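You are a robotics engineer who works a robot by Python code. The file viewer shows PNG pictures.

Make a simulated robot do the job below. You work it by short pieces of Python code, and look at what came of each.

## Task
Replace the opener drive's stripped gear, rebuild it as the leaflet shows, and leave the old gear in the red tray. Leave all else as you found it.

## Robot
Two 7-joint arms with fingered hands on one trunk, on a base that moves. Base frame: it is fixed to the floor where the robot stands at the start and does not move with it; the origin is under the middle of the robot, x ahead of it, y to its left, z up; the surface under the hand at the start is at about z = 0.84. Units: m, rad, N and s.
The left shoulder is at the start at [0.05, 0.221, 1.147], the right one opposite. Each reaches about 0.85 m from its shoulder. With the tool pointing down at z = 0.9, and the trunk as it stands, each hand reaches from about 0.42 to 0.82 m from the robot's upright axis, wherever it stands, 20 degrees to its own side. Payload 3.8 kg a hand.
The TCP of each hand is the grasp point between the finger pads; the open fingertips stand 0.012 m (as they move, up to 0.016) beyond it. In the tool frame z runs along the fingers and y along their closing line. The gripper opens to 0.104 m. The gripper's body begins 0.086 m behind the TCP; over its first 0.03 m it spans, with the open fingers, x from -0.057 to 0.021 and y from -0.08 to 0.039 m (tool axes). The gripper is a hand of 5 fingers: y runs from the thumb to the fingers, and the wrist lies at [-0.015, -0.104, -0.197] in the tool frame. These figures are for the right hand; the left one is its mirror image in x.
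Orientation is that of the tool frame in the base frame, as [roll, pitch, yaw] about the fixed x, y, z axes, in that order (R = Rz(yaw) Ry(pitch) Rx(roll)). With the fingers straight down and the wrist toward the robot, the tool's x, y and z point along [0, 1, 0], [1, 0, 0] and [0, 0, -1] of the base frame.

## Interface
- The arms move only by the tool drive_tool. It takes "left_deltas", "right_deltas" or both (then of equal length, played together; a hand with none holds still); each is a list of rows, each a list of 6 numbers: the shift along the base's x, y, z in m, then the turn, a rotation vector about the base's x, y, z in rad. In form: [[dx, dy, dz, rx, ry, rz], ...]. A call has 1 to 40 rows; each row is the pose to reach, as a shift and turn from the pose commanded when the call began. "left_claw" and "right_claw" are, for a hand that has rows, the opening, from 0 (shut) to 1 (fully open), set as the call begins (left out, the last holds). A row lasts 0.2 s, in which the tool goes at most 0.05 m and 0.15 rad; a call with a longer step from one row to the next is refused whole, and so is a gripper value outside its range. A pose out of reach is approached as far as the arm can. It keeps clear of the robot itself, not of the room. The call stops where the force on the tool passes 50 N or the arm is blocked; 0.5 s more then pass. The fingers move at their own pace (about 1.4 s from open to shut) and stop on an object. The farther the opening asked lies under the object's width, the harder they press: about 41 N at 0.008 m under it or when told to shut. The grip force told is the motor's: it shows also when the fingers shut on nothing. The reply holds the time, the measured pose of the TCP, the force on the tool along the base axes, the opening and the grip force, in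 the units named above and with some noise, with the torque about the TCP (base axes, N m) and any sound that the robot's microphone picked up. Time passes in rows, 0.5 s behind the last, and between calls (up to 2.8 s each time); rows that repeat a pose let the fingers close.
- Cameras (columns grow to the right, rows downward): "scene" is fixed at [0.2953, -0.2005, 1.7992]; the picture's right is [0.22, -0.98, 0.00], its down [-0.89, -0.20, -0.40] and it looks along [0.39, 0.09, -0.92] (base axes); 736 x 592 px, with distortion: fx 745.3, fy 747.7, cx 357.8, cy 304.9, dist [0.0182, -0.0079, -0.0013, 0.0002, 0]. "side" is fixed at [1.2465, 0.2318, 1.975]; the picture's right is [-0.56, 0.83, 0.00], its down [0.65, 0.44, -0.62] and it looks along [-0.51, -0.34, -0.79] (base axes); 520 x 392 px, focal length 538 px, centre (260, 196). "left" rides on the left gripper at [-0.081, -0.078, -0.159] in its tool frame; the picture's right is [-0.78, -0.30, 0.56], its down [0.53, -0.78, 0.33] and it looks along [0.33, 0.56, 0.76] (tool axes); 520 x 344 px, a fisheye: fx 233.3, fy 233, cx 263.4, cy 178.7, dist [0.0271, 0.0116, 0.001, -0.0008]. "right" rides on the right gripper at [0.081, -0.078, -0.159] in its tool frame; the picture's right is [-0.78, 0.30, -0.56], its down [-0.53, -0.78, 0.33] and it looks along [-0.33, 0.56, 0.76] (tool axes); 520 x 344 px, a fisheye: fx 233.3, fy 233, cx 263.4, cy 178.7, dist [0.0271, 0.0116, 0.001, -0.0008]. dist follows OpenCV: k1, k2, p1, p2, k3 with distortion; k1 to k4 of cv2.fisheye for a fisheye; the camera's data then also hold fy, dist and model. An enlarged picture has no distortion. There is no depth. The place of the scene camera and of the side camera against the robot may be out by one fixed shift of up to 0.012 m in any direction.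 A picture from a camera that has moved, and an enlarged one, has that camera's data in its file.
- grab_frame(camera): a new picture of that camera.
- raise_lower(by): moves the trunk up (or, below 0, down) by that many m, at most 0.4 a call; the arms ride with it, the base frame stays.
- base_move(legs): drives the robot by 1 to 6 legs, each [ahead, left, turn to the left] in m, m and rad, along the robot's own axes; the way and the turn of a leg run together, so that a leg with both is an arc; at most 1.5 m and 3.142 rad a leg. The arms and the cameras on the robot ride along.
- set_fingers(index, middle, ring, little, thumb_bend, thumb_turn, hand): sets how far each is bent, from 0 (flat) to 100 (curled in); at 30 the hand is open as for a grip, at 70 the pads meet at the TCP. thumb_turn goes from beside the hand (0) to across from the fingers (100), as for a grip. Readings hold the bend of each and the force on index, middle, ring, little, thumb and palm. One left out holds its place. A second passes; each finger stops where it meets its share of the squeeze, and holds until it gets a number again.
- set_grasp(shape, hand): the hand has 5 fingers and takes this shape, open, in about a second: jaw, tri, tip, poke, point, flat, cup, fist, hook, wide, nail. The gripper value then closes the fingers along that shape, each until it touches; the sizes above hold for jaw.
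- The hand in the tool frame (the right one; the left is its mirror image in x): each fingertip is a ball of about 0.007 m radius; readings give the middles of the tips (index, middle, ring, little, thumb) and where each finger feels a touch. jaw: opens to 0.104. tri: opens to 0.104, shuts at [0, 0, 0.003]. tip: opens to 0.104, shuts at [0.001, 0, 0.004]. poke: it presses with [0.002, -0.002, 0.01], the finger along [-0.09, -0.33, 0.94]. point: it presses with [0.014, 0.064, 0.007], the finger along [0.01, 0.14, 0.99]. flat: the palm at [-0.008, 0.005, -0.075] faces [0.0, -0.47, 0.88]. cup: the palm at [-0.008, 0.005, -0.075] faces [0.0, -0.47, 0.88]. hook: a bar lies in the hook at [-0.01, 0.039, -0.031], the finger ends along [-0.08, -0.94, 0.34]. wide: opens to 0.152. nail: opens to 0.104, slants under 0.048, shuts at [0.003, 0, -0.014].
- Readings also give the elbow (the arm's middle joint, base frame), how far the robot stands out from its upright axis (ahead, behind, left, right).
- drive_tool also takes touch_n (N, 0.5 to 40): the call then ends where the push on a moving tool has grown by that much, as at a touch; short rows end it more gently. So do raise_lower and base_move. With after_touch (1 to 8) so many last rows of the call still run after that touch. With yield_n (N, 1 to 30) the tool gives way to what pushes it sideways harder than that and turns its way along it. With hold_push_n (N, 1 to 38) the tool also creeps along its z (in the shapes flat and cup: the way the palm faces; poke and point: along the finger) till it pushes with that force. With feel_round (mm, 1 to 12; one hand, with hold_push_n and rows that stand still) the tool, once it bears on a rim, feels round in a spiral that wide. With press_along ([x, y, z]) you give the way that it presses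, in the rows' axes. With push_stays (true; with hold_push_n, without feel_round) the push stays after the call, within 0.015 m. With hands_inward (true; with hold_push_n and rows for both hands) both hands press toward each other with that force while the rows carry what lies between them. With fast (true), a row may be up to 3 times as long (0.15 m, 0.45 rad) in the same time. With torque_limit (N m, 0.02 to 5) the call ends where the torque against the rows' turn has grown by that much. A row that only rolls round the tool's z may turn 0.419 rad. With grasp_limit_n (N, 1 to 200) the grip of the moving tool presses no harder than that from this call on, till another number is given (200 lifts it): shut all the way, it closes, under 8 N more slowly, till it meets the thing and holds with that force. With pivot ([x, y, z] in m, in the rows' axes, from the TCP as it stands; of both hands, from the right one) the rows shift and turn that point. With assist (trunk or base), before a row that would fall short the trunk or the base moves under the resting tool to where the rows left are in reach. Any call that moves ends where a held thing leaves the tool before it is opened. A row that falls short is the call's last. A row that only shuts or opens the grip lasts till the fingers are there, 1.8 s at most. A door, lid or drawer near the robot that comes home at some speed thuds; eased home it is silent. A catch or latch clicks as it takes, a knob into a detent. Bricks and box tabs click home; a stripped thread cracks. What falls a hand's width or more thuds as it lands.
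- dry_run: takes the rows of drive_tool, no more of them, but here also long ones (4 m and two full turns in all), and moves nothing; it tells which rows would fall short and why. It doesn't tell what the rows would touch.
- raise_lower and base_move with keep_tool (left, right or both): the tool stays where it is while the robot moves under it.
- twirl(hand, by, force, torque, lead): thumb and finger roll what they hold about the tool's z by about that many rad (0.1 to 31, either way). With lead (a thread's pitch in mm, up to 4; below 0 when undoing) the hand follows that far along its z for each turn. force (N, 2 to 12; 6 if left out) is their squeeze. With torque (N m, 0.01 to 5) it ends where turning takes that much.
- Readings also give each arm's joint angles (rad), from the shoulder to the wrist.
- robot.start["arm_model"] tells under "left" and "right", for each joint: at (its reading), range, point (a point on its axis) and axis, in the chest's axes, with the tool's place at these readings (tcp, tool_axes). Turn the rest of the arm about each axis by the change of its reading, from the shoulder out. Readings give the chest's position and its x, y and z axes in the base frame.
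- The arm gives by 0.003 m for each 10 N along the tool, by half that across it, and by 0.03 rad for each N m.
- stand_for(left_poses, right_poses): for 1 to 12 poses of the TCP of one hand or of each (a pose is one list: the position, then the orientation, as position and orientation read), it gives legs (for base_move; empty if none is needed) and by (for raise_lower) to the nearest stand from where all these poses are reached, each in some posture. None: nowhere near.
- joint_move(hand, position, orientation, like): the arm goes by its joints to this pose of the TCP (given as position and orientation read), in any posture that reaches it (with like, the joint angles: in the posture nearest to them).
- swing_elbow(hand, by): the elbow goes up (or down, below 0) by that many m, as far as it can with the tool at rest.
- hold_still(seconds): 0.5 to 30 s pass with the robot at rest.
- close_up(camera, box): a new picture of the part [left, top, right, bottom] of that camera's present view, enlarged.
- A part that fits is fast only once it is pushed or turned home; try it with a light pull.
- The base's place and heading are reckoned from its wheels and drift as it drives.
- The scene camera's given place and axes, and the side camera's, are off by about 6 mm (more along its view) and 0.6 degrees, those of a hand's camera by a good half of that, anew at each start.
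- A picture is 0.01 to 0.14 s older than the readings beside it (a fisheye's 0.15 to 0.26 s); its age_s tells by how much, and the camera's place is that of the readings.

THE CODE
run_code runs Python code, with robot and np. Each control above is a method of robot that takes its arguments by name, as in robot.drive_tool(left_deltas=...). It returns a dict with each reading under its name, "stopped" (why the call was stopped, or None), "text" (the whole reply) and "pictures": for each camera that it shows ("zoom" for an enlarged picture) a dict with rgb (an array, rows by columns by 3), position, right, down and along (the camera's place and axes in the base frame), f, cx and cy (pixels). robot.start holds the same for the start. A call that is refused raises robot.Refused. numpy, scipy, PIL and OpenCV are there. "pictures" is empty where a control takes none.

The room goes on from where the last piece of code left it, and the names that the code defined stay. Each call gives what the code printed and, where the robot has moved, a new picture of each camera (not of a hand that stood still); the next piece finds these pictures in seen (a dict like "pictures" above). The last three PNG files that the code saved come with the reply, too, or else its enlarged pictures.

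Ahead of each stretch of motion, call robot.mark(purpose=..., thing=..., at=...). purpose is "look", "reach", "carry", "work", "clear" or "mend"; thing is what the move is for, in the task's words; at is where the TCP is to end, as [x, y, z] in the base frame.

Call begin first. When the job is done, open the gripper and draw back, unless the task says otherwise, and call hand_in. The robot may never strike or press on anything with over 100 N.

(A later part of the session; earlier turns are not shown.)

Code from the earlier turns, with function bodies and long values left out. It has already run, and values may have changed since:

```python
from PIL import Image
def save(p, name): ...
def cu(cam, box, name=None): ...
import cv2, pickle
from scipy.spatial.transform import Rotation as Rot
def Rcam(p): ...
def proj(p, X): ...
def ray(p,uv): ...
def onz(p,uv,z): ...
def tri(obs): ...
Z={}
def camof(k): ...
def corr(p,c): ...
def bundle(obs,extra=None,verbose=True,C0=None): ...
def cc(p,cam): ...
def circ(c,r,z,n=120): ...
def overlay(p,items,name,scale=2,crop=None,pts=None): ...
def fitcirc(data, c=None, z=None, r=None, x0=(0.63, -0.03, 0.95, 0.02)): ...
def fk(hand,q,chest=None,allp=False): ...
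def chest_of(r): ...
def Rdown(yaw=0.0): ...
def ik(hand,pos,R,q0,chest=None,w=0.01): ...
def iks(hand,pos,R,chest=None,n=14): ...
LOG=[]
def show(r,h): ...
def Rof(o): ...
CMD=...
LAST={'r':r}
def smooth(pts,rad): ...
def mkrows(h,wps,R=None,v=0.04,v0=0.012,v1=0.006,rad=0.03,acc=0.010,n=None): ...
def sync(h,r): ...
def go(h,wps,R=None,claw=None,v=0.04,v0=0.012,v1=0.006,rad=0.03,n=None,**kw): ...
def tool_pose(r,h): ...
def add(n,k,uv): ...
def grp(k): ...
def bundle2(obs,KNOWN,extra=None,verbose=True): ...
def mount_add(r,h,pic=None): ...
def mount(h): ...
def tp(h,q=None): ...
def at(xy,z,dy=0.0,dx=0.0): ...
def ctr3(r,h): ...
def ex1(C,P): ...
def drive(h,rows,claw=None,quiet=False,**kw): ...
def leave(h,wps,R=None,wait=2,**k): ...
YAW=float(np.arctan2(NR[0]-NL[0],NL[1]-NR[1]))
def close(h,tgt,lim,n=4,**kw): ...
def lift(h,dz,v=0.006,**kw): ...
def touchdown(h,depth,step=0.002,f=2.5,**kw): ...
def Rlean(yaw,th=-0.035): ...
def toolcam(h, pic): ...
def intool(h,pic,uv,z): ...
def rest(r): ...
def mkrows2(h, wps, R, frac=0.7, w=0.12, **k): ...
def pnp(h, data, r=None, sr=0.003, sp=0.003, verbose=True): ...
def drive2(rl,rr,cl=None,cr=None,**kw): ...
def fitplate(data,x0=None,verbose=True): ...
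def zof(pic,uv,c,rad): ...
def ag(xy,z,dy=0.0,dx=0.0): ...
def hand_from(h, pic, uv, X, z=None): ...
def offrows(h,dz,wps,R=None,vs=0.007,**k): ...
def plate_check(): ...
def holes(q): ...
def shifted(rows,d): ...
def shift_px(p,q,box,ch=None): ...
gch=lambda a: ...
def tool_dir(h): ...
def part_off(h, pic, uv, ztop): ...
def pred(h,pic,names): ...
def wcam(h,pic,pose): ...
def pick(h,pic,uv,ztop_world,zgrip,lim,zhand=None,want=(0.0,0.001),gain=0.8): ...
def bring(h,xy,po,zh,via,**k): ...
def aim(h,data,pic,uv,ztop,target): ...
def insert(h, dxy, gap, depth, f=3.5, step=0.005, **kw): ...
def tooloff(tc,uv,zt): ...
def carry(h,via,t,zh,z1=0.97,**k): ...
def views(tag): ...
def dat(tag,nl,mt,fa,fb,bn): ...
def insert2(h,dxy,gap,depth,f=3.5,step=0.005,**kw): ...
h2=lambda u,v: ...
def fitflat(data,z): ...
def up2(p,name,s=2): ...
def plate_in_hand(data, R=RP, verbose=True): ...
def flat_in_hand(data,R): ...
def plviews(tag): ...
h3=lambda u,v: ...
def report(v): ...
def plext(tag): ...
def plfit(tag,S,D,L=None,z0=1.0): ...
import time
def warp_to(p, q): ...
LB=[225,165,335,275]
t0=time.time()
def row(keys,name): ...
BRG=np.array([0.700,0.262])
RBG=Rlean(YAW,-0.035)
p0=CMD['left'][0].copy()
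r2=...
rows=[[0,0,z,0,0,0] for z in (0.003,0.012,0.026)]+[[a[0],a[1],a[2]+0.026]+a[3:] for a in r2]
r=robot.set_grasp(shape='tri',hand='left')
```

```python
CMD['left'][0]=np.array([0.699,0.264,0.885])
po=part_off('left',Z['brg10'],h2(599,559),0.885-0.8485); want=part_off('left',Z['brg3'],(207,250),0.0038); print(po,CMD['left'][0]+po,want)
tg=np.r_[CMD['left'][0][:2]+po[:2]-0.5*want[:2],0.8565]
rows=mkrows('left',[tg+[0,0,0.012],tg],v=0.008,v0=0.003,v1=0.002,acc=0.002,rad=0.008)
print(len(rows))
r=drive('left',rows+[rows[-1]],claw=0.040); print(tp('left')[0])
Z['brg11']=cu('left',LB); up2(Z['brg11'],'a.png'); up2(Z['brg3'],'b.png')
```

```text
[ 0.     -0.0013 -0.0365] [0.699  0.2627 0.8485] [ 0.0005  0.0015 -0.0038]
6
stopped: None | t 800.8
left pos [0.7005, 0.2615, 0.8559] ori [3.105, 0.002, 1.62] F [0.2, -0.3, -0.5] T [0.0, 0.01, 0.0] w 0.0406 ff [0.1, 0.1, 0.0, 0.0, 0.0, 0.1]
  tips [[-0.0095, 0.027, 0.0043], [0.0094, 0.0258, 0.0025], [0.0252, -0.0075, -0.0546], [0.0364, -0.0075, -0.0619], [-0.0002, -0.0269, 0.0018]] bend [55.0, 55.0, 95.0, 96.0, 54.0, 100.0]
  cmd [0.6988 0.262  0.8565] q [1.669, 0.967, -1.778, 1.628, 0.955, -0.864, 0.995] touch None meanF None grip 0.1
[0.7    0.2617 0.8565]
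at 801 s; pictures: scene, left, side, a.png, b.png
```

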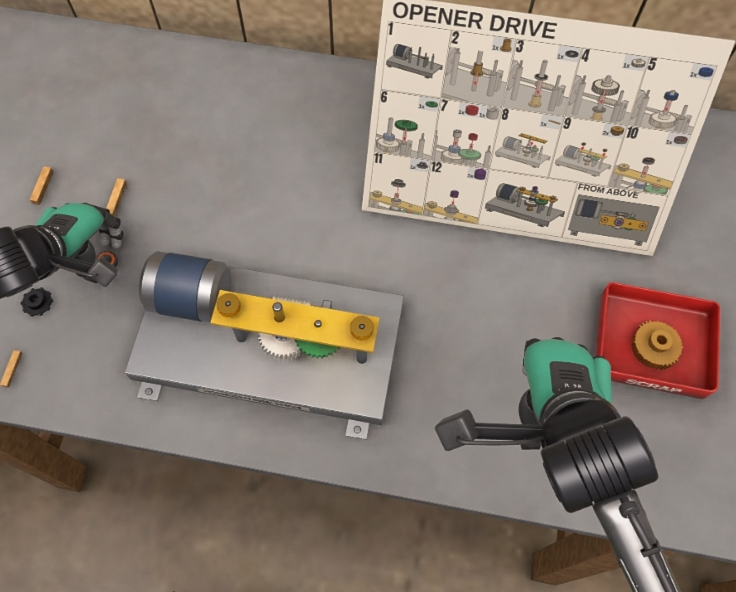

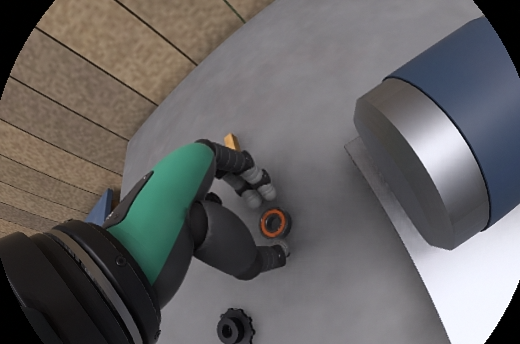

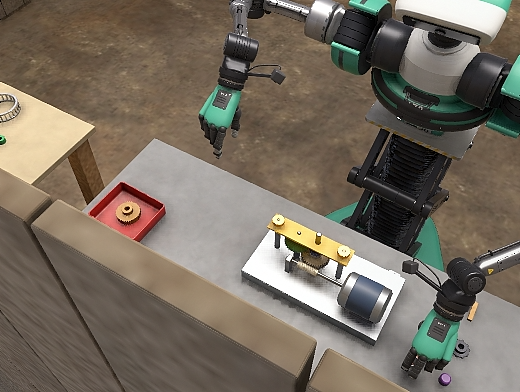

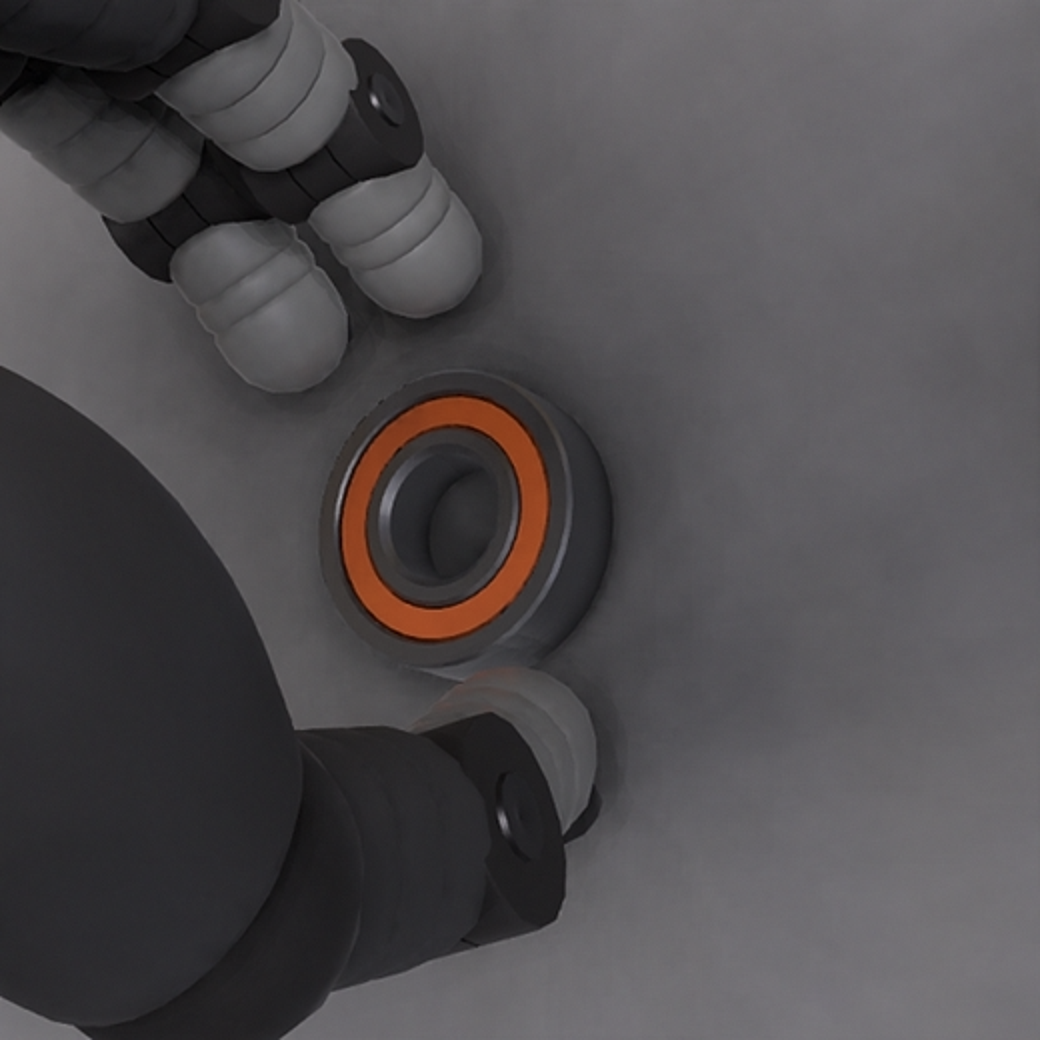

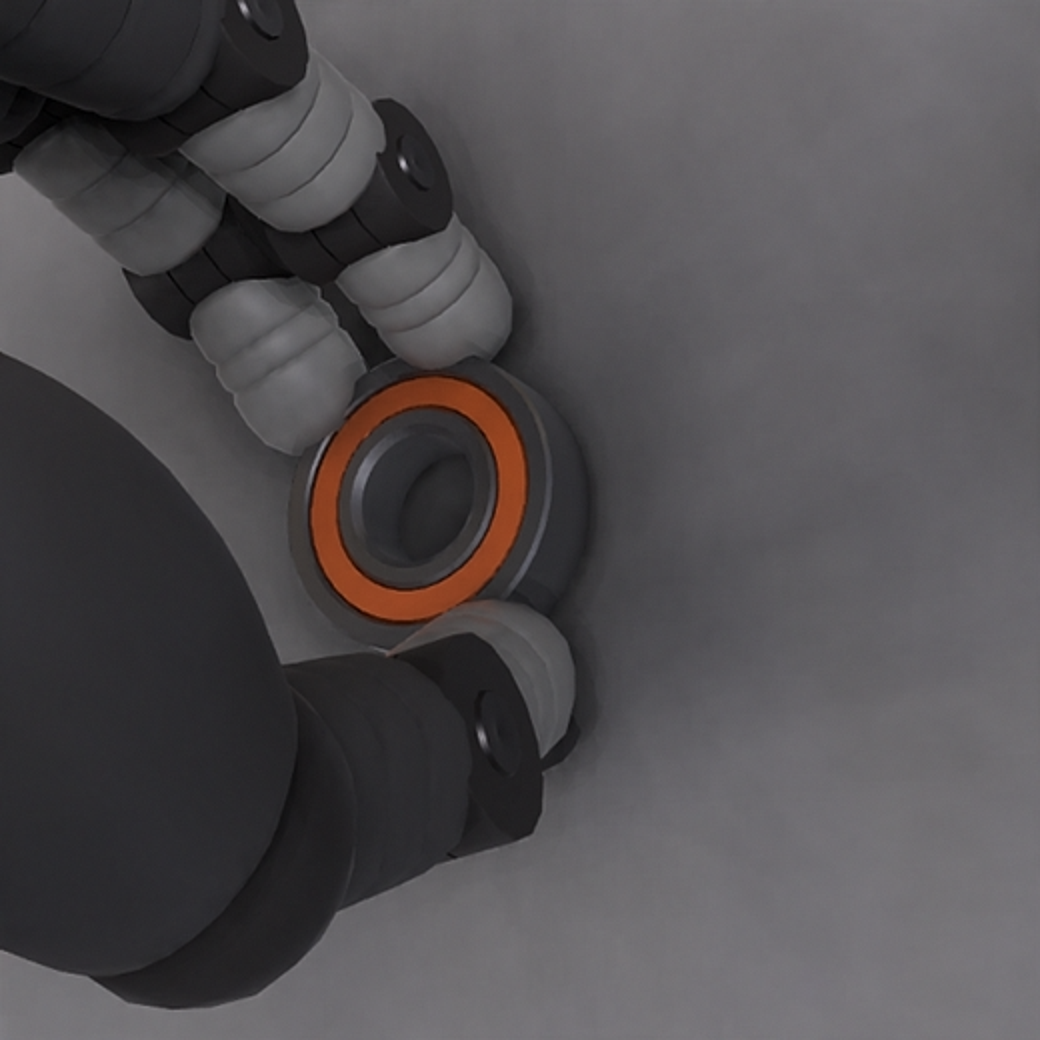

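```python
po=part_off('left',Z['brg11'],h2(443,514),0.0078); want=part_off('left',Z['brg3'],h2(416,497),0.0038); print(po,want)
d=0.8*(po[:2]-want[:2])
r=drive('left',[[float(d[0]),float(d[1]),-z,0,0,0] for z in (0.0015,0.003,0.004,0.005,0.006,0.007)],touch_n=1.5); print(tp('left')[0])
Z['brg12']=cu('left',LB); up2(Z['brg12'],'a.png')
```

```text
[-0.0003  0.0009 -0.0078] [ 0.0008  0.0012 -0.0038]
stopped: stopped in row 5 (left hand): the force on the tool changed by as much as was asked; the commanded pose now lies on the row's line, as far along as the tool got | t 802.3
left pos [0.6994, 0.259, 0.8526] ori [3.105, 0.002, 1.62] F [-0.3, 1.4, 3.1] T [-0.01, 0.09, -0.05] w 0.039 ff [0.1, 0.0, 0.1, 0.1, 2.5, 0.0]
  tips [[-0.0095, 0.027, 0.0043], [0.0094, 0.0258, 0.0025], [0.0252, -0.0075, -0.0546], [0.0364, -0.0075, -0.0619], [0.0007, -0.0276, 0.0031]] bend [54.0, 55.0, 95.0, 96.0, 56.0, 100.0]
  cmd [0.6979 0.2617 0.8526] q [1.662, 0.963, -1.777, 1.628, 0.948, -0.864, 1.0] touch [None, None, None, None, [-0.0029, -0.0309, 0.0114]] meanF None grip 0.1
[0.6984 0.2595 0.853 ]
at 802 s; pictures: scene, side, a.png
```

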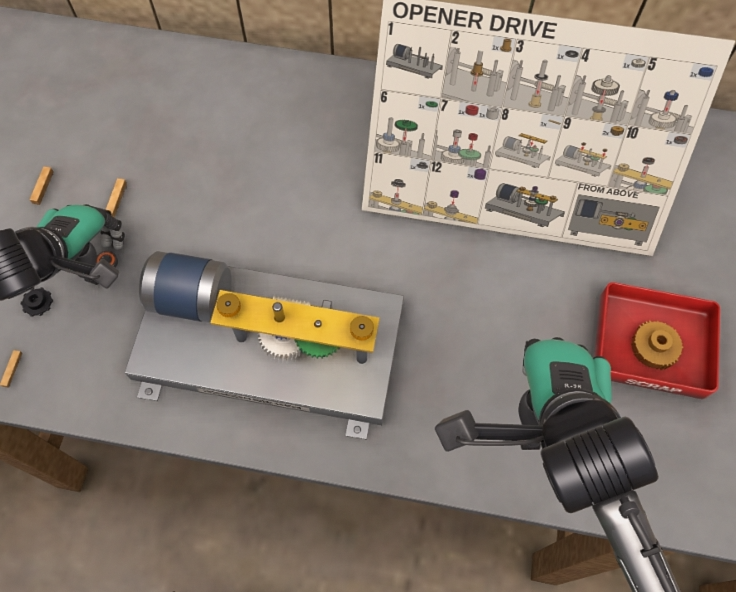

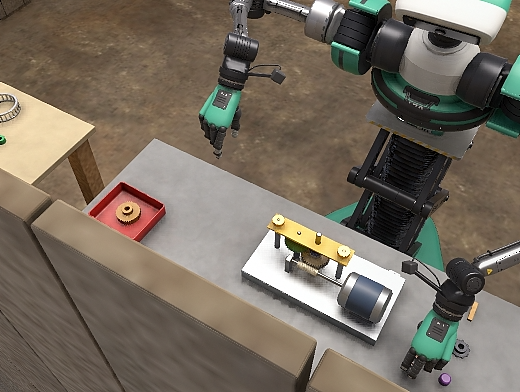

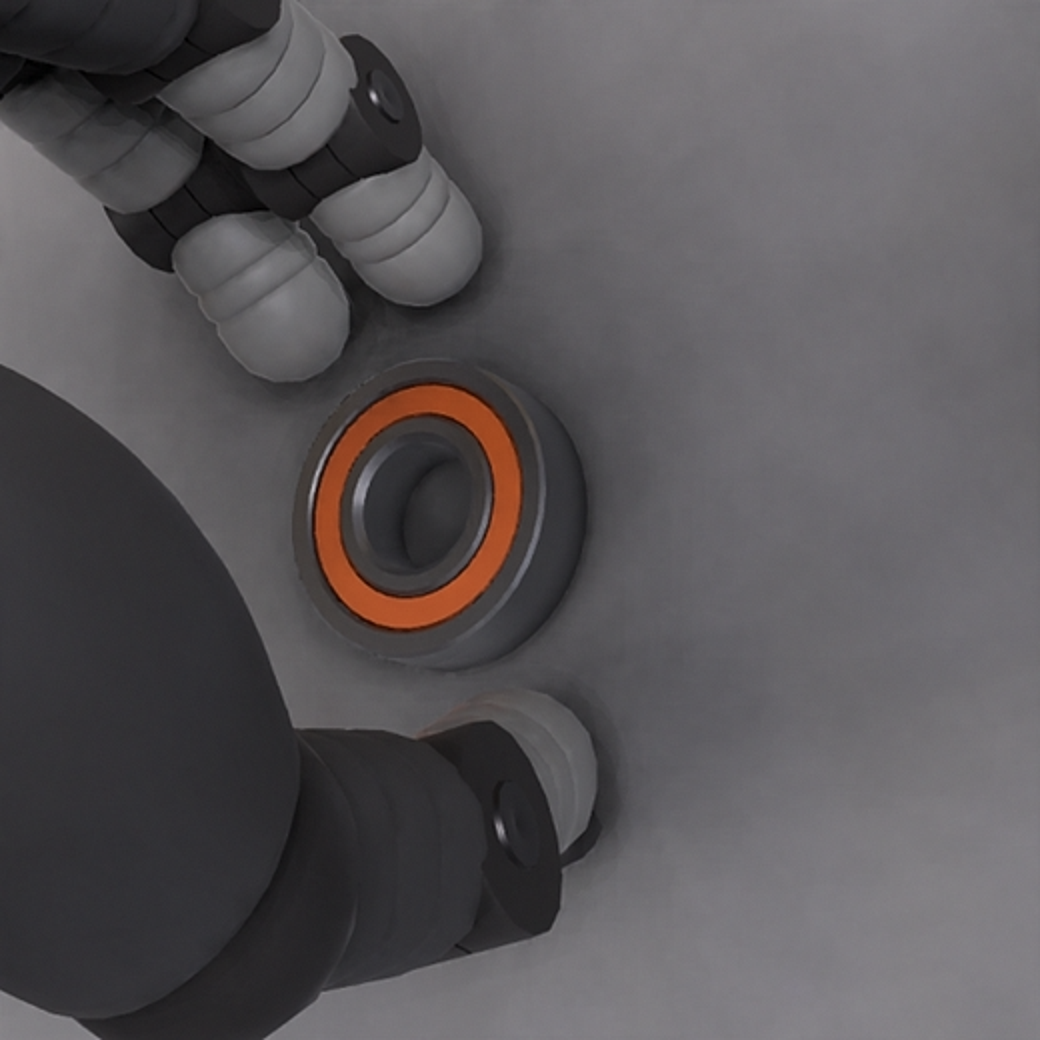

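```python
r=drive('left',[[0,0,0.0001,0,0,0]]*3,claw=0.0,grasp_limit_n=10); print(tp('left')[0],ctr3(r,'left'))
Z['brg13']=cu('left',LB); up2(Z['brg13'],'a.png')
```

```text
stopped: None | t 804.9
left pos [0.6991, 0.2593, 0.8527] ori [3.103, 0.002, 1.62] F [-0.3, 0.0, 1.8] T [-0.01, 0.01, 0.02] w 0.0202 ff [2.8, 4.0, 0.0, 0.1, 6.0, 0.0]
  tips [[-0.0087, 0.0148, 0.0042], [0.0082, 0.0183, 0.0039], [0.0255, -0.0047, -0.0657], [0.0367, -0.0049, -0.0707], [0.0005, -0.0199, 0.0036]] bend [64.0, 61.0, 100.0, 100.0, 61.0, 100.0]
  cmd [0.6979 0.2617 0.8527] q [1.662, 0.967, -1.777, 1.632, 0.944, -0.864, 1.002] touch [[-0.0054, 0.0112, 0.0043], [0.007, 0.0138, 0.0049], None, None, [0.0029, -0.0153, 0.0041]] meanF [-0.44, -0.16, 1.01] grip 7.0
[0.6982 0.2597 0.853 ] (array([ 0.0033, -0.0006]), 0.0195, array([0.6985, 0.2626, 0.8488]))
at 805 s; pictures: scene, left, side, a.png
```

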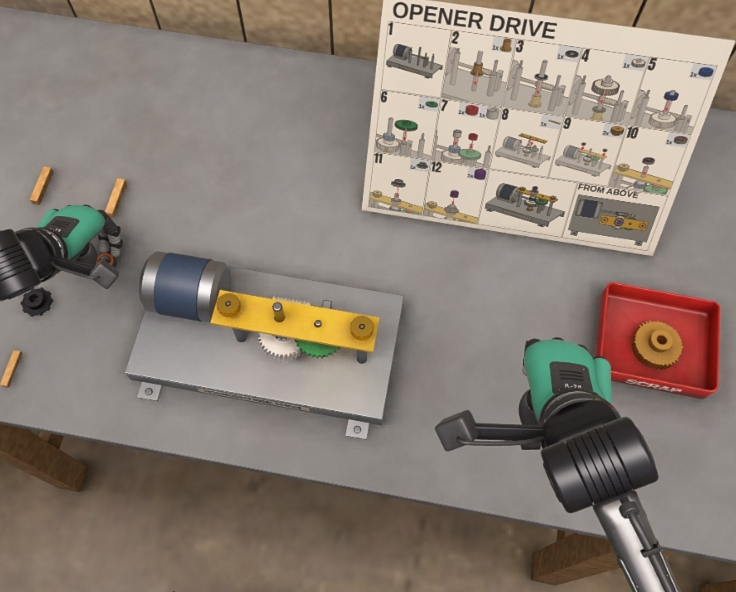

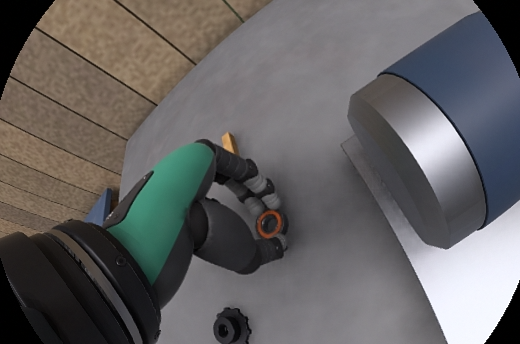

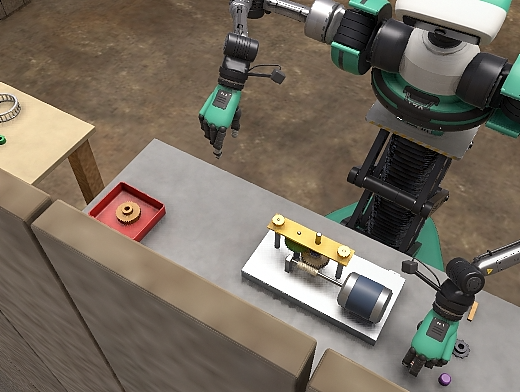

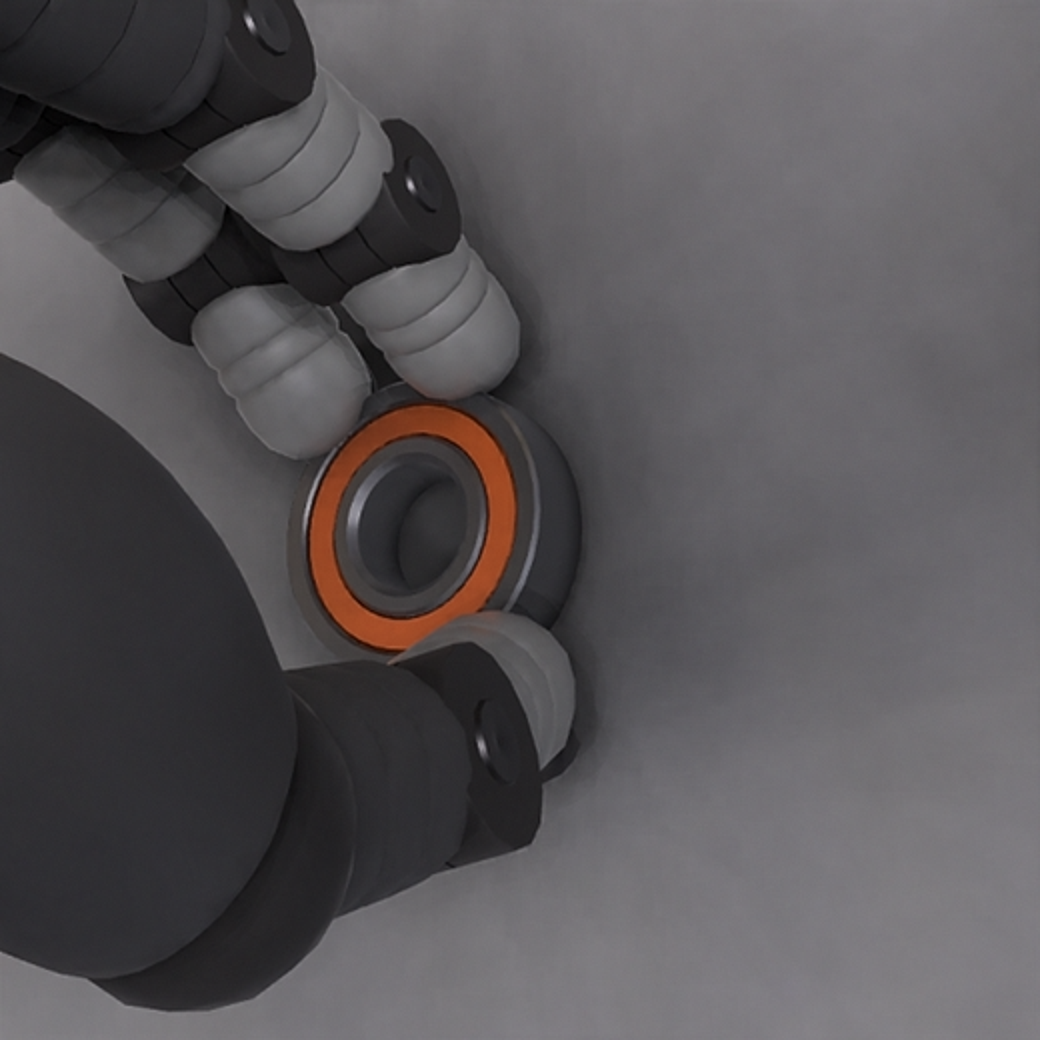

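```python
robot.mark(purpose='carry',thing='bearing',at=[0.6276,-0.029,0.977])
r=drive('left',[[0,0,z,0,0,0] for z in (0.001,0.003,0.006,0.010)]); print(tp('left')[0],ctr3(r,'left'))
Z['brg14']=cu('left',LB); up2(Z['brg14'],'a.png')
def ringfit(pic):
    # ellipse of the orange seal's outer edge
    a=np.asarray(pic['rgb']).astype(float); m=((a[...,0]-a[...,2])>70)&((a[...,0]-a[...,1])>55)
    n,lab,st,_=cv2.connectedComponentsWithStats(m.astype(np.uint8)); k=1+np.argmax(st[1:,4]); m=(lab==k).astype(np.uint8)
    cs,hi=cv2.findContours(m,cv2.RETR_CCOMP,cv2.CHAIN_APPROX_NONE); cs=sorted(cs,key=cv2.contourArea,reverse=True)
    return [tuple(np.round(np.r_[e[0],e[1],e[2]],1)) for e in (cv2.fitEllipse(c_) for c_ in cs[:2] if len(c_)>20)]
for k in ('brg2','brg3','brg12','brg13','brg14'): print(k,ringfit(Z[k]))
```

```text
stopped: None | t 806.2
left pos [0.6995, 0.2618, 0.862] ori [3.103, 0.003, 1.619] F [-0.4, 1.3, -0.1] T [0.01, 0.02, 0.03] w 0.0161 ff [0.6, 3.5, 0.1, 0.1, 4.0, 0.0]
  tips [[-0.008, 0.0102, 0.003], [0.0082, 0.0165, 0.0047], [0.0255, -0.0047, -0.0622], [0.0373, -0.006, -0.0684], [-0.0003, -0.0141, 0.0019]] bend [69.0, 63.0, 100.0, 100.0, 64.0, 100.0]
  cmd [0.6979 0.2617 0.8627] q [1.674, 0.974, -1.766, 1.637, 0.963, -0.878, 0.986] touch [[-0.0041, 0.0111, 0.0108], [0.0048, 0.0142, 0.011], None, None, [0.003, -0.0151, 0.011]] meanF None grip 9.7
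[0.6998 0.2616 0.8617] (array([0.0049, 0.0009]), 0.0159, array([0.7003, 0.2668, 0.8588]))
brg2 [(np.float64(209.0), np.float64(250.8), np.float64(100.7), np.float64(124.1), np.float64(22.6)), (np.float64(208.1), np.float64(249.9), np.float64(79.0), np.float64(96.9), np.float64(21.8))]
brg3 [(np.float64(209.3), np.float64(249.5), np.float64(101.0), np.float64(123.6), np.float64(26.6)), (np.float64(208.3), np.float64(248.3), np.float64(80.0), np.float64(97.1), np.float64(23.1))]
brg12 [(np.float64(208.8), np.float64(253.2), np.float64(98.7), np.float64(123.2), np.float64(19.5)), (np.float64(207.9), np.float64(252.3), np.float64(76.6), np.float64(95.3), np.float64(19.0))]
brg13 [(np.float64(205.8), np.float64(262.8), np.float64(97.7), np.float64(122.1), np.float64(24.0)), (np.float64(205.1), np.float64(262.6), np.float64(77.3), np.float64(96.3), np.float64(17.9))]
brg14 [(np.float64(188.9), np.float64(266.8), np.float64(36.7), np.float64(72.7), np.float64(18.5))]
at 806 s; pictures: scene, left, side, a.png
```

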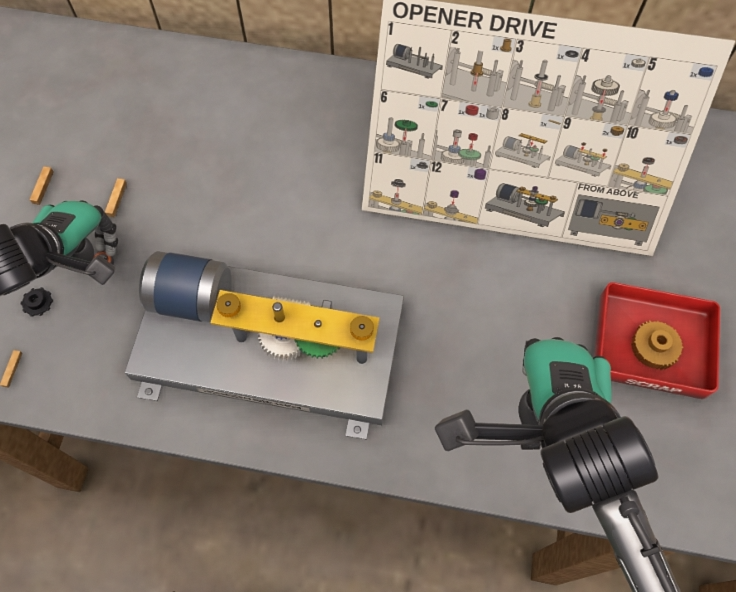

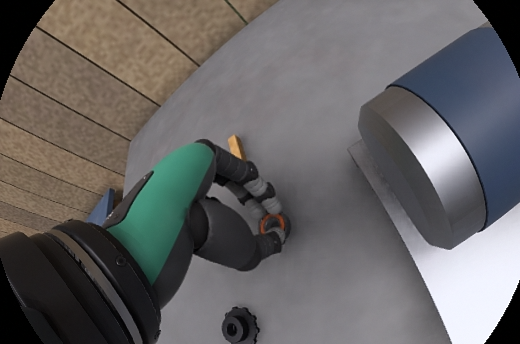

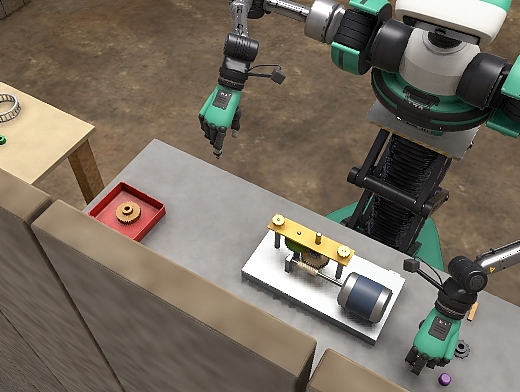

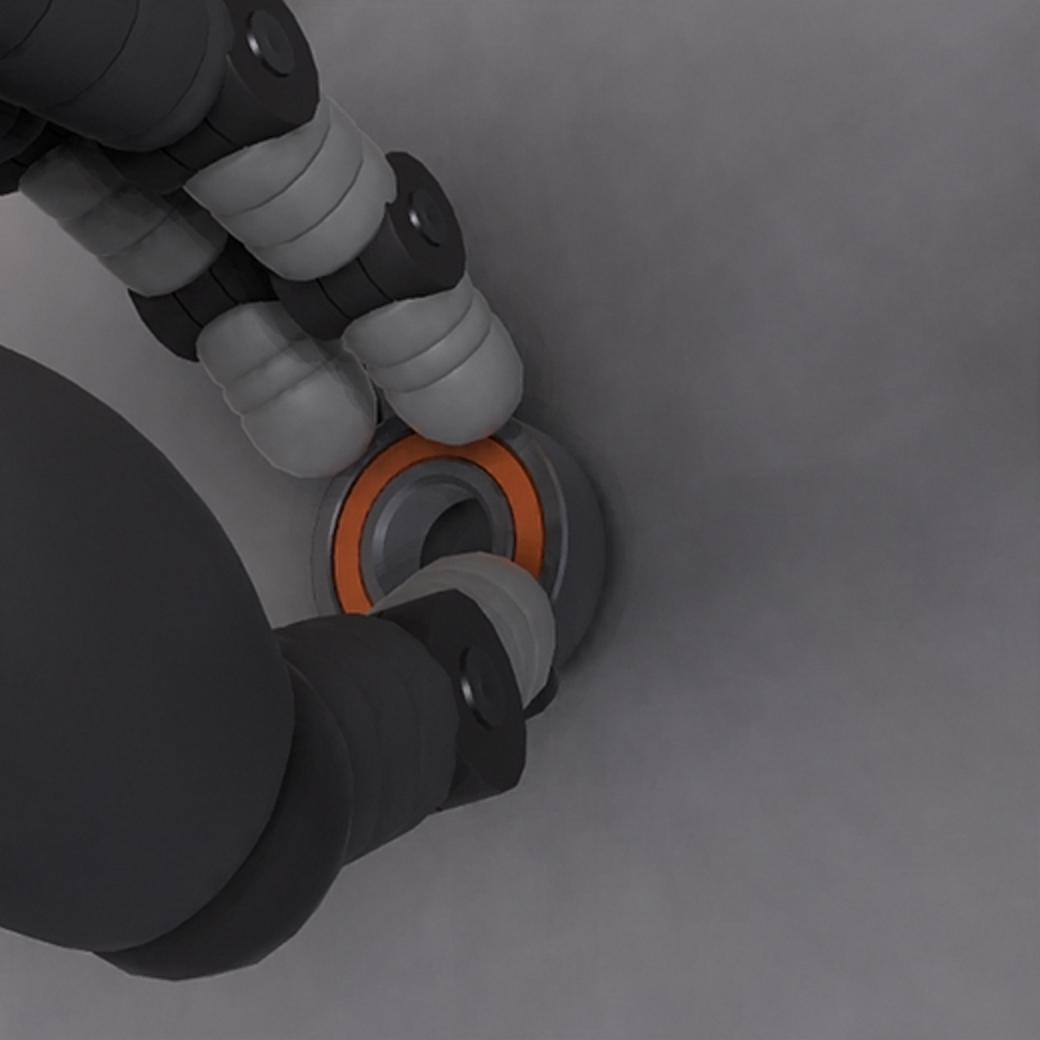

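```python
robot.mark(purpose='mend',thing='bearing',at=[0.699,0.2625,0.8515])
r=drive('left',[[0,0,-z,0,0,0] for z in (0.001,0.002,0.003,0.004)],touch_n=1.5)
RB0=Rlean(YAW,0.003)
rv=Rot.from_matrix(RB0@CMD['left'][1].T).as_rotvec()
r=drive('left',[[0,0,0,0,0,0],[0,0,0,0,0,0]]+[[0,0.0008*f,-0.001*f]+(rv*f).tolist() for f in (0.5,1.0)],claw=0.040); print(tp('left')[0])
Z['brg15']=cu('left',LB); up2(Z['brg15'],'a.png'); print(ringfit(Z['brg15']))
```

```text
stopped: None | t 807.5
left pos [0.6986, 0.2631, 0.8597] ori [3.103, 0.003, 1.619] F [0.2, 0.5, -0.2] T [0.0, 0.0, 0.01] w 0.0169 ff [1.9, 4.1, 0.0, 0.1, 6.2, 0.0]
  tips [[-0.008, 0.0102, 0.003], [0.0083, 0.0166, 0.0036], [0.0255, -0.0044, -0.0651], [0.0363, -0.0058, -0.0703], [-0.0009, -0.0147, 0.0023]] bend [69.0, 63.0, 100.0, 100.0, 63.0, 100.0]
  cmd [0.6979 0.2617 0.8587] q [1.667, 0.972, -1.768, 1.635, 0.955, -0.874, 0.991] touch [[-0.0039, 0.0111, 0.0117], [0.0058, 0.0142, 0.0107], None, None, [0.0029, -0.0156, 0.0096]] meanF None grip 10.0
stopped: None | t 809.3
left pos [0.6998, 0.26, 0.8567] ori [3.141, 0.01, 1.62] F [-0.5, 0.4, 0.2] T [0.0, 0.01, 0.0] w 0.0417 ff [0.1, 0.0, 0.1, 0.0, 0.1, 0.0]
  tips [[-0.0092, 0.0262, 0.0042], [0.0088, 0.0266, 0.0035], [0.0245, -0.0068, -0.0544], [0.0375, -0.0076, -0.0619], [-0.0006, -0.0284, 0.0026]] bend [55.0, 55.0, 95.0, 97.0, 53.0, 100.0]
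  cmd [0.6979 0.2625 0.8577] q [1.67, 0.955, -1.763, 1.6, 1.018, -0.885, 0.944] touch None meanF None grip 0.0
[0.7001 0.261  0.8583]
[(np.float64(214.1), np.float64(273.0), np.float64(99.0), np.float64(121.7), np.float64(15.9)), (np.float64(213.3), np.float64(272.2), np.float64(77.4), np.float64(94.5), np.float64(16.7))]
at 809 s; pictures: scene, left, side, a.png
```

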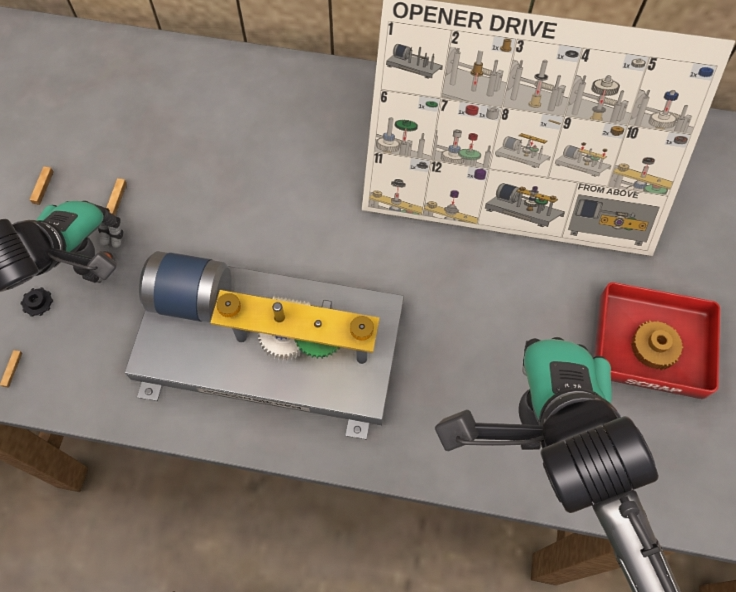

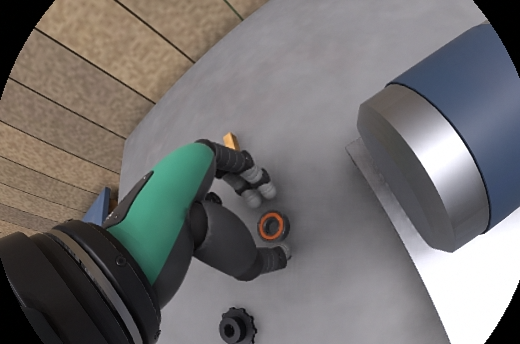

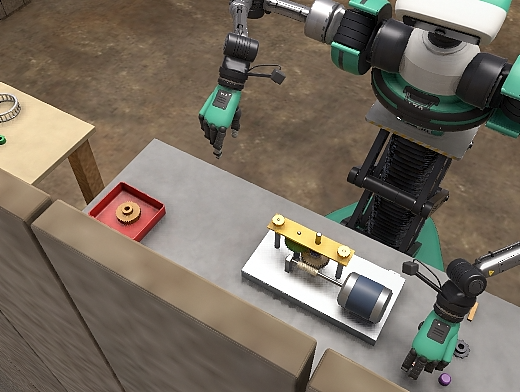

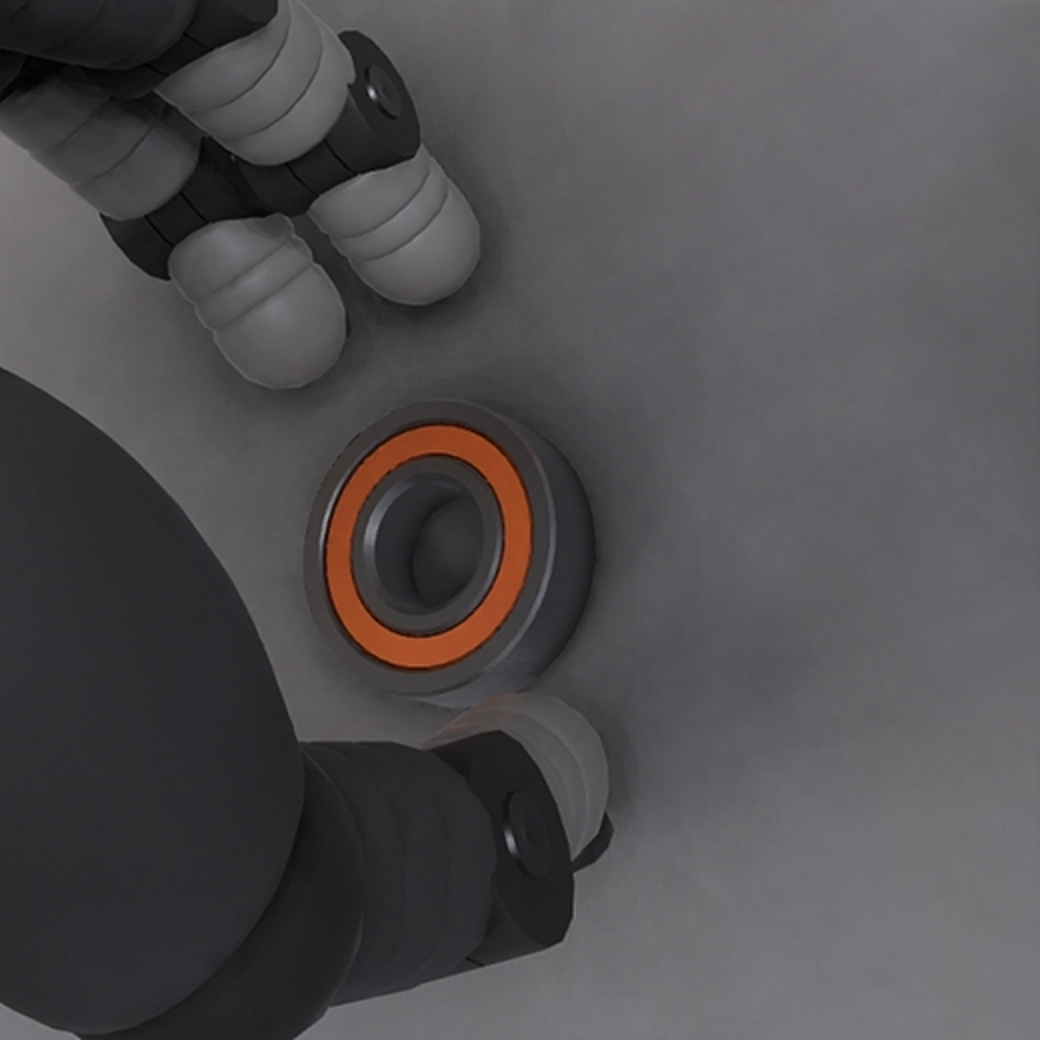

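```python
po=part_off('left',Z['brg15'],(212.5,271.5),0.0087); print(po)
print([ (k,np.round(CMD['left'][1].T@part_off('left',Z[k],uv,zt),4)) for k,uv,zt in (('brg2',(207.3,249.2),0.0030),('brg13',(204.5,262),0.004))])
d=po[:2]-np.array([0.0003,0.0003])
r=drive('left',[[float(d[0]*f),float(d[1]*f),-z,0,0,0] for f,z in ((0.7,0.001),(1,0.002),(1,0.0035),(1,0.005),(1,0.006),(1,0.007),(1,0.008),(1,0.009))],touch_n=2.5); print(tp('left')[0])
Z['brg16']=cu('left',LB); up2(Z['brg16'],'a.png'); print(ringfit(Z['brg16']))
```

```text
[-0.0021  0.0042 -0.0087]
[('brg2', array([0.001 , 0.0002, 0.003 ])), ('brg13', array([ 0.0029, -0.0014,  0.004 ]))]
stopped: stopped in row 8 (left hand): the force on the tool changed by as much as was asked; the commanded pose now lies on the row's line, as far along as the tool got | t 811.4
left pos [0.6972, 0.2649, 0.8525] ori [3.141, 0.0, 1.619] F [0.4, -0.3, 1.6] T [0.01, -0.02, 0.02] w 0.0415 ff [0.6, 0.0, 0.0, 0.0, 0.4, 0.0]
  tips [[-0.0092, 0.0262, 0.0042], [0.0088, 0.0266, 0.0035], [0.0245, -0.0068, -0.0544], [0.0375, -0.0076, -0.0619], [-0.0006, -0.0284, 0.0026]] bend [55.0, 55.0, 95.0, 97.0, 53.0, 100.0]
  cmd [0.6955 0.2665 0.8525] q [1.658, 0.963, -1.763, 1.606, 1.002, -0.881, 0.946] touch [[-0.0123, 0.0276, 0.0121], None, None, None, [-0.004, -0.032, 0.0121]] meanF None grip 0.1
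[0.6978 0.2645 0.8519]
[(np.float64(210.7), np.float64(244.3), np.float64(100.6), np.float64(123.6), np.float64(17.8)), (np.float64(209.9), np.float64(243.5), np.float64(78.8), np.float64(96.6), np.float64(17.3))]
at 811 s; pictures: scene, left, side, a.png
```

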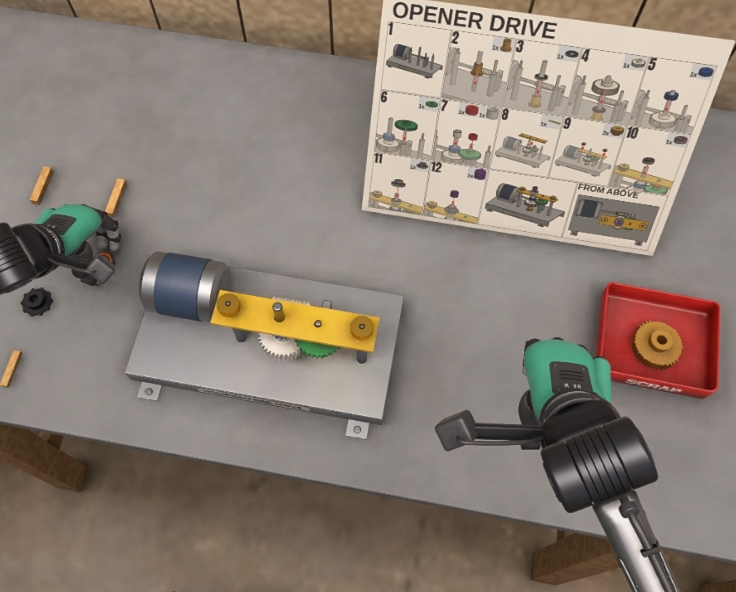

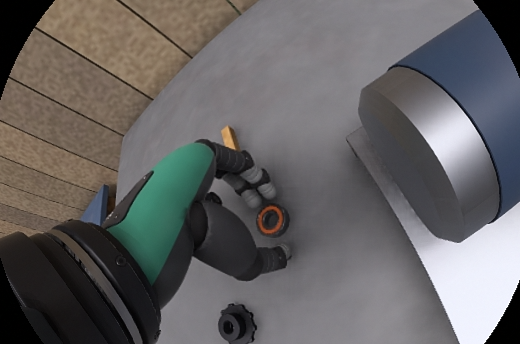

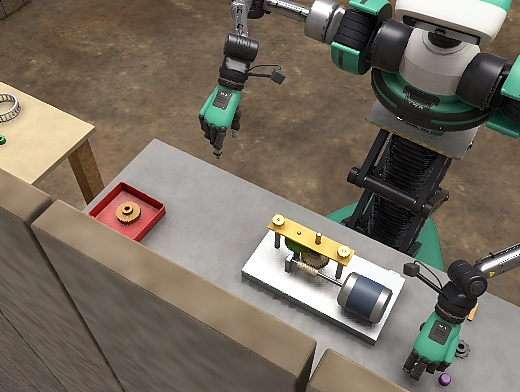

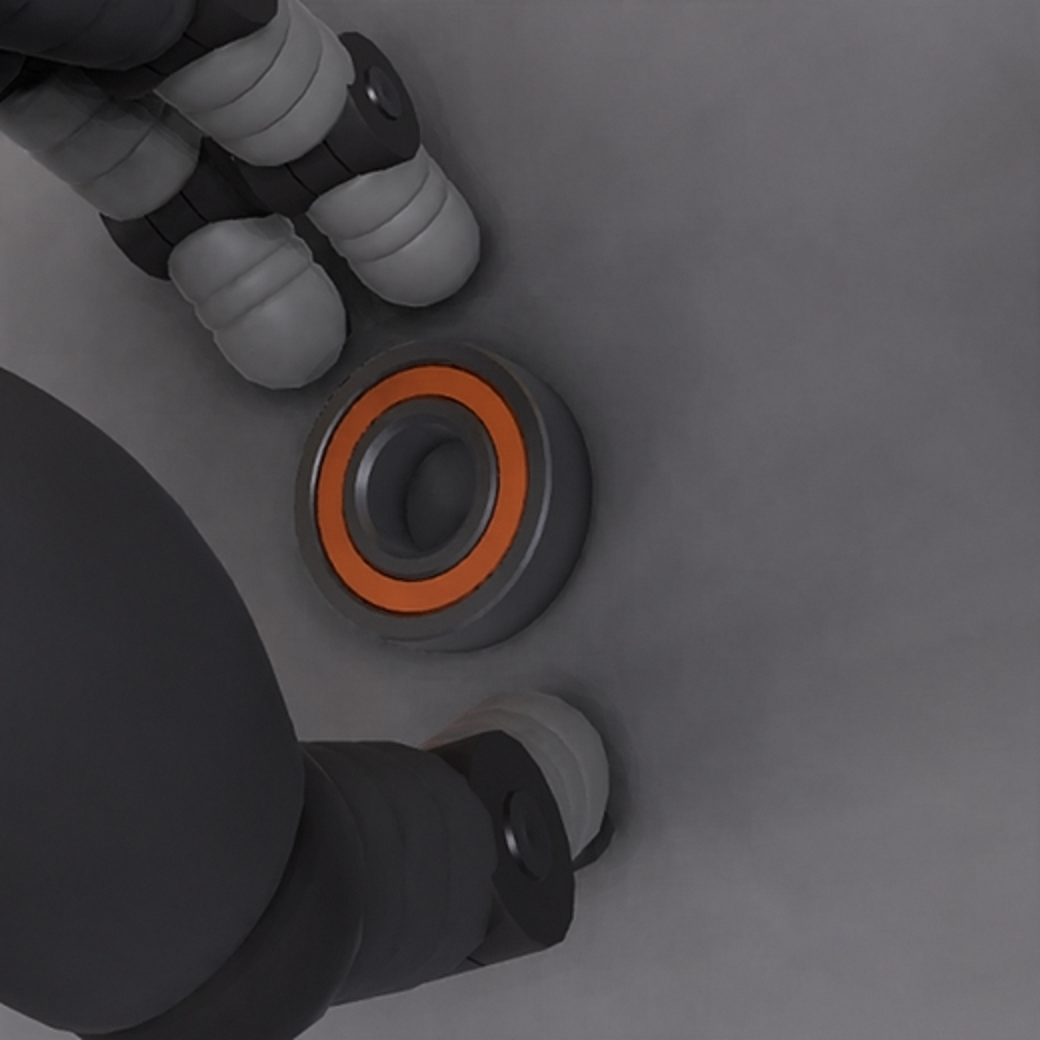

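```python
r=drive('left',[[0,0,z,0,0,0] for z in (0.004,0.011,0.016)],quiet=True)
r=robot.set_grasp(shape='nail',hand='left'); LOG.append(r); show(r,'left')
r=drive('left',[[0,0,-z,0,0,0] for z in (0.0,0.001,0.002,0.003,0.004)],claw=0.040); print(tp('left')[0])
Z['brg17']=cu('left',LB); up2(Z['brg17'],'a.png'); print(ringfit(Z['brg17']))
Z['brg17d']=cu('side',[385,330,460,386]); up2(Z['brg17d'],'b.png')
```

```text
stopped: None | t 813.3
left pos [0.6964, 0.2643, 0.8679] ori [3.141, 0.0, 1.619] F [-1.1, 0.7, -0.4] T [0.02, 0.0, -0.01] w 0.0912 ff [0.1, 0.0, 0.1, 0.0, 0.1, 0.0]
  tips [[-0.0001, 0.0575, 0.0024], [0.0086, -0.0042, -0.0444], [0.0245, -0.0068, -0.0544], [0.0375, -0.0076, -0.0619], [0.0002, -0.059, 0.0021]] bend [32.0, 91.0, 95.0, 97.0, 34.0, 97.0]
stopped: None | t 816.5
left pos [0.697, 0.2664, 0.8638] ori [3.141, 0.0, 1.619] F [-0.3, -0.2, -0.2] T [0.01, 0.01, -0.01] w 0.041 ff [0.0, 0.0, 0.1, 0.0, 0.1, 0.0]
  tips [[-0.0023, 0.0268, -0.0139], [0.0086, -0.0031, -0.0474], [0.0245, -0.0066, -0.0568], [0.0375, -0.0076, -0.0619], [-0.0027, -0.0283, -0.0152]] bend [64.0, 93.0, 95.0, 96.0, 43.0, 100.0]
  cmd [0.6955 0.2665 0.8645] q [1.67, 0.972, -1.747, 1.616, 1.019, -0.904, 0.929] touch None meanF None grip 0.1
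[0.6973 0.2664 0.8643]
[(np.float64(243.8), np.float64(252.1), np.float64(99.8), np.float64(119.5), np.float64(16.3)), (np.float64(242.9), np.float64(251.6), np.float64(76.8), np.float64(91.6), np.float64(16.9))]
at 816 s; pictures: scene, left, side, a.png, b.png
```

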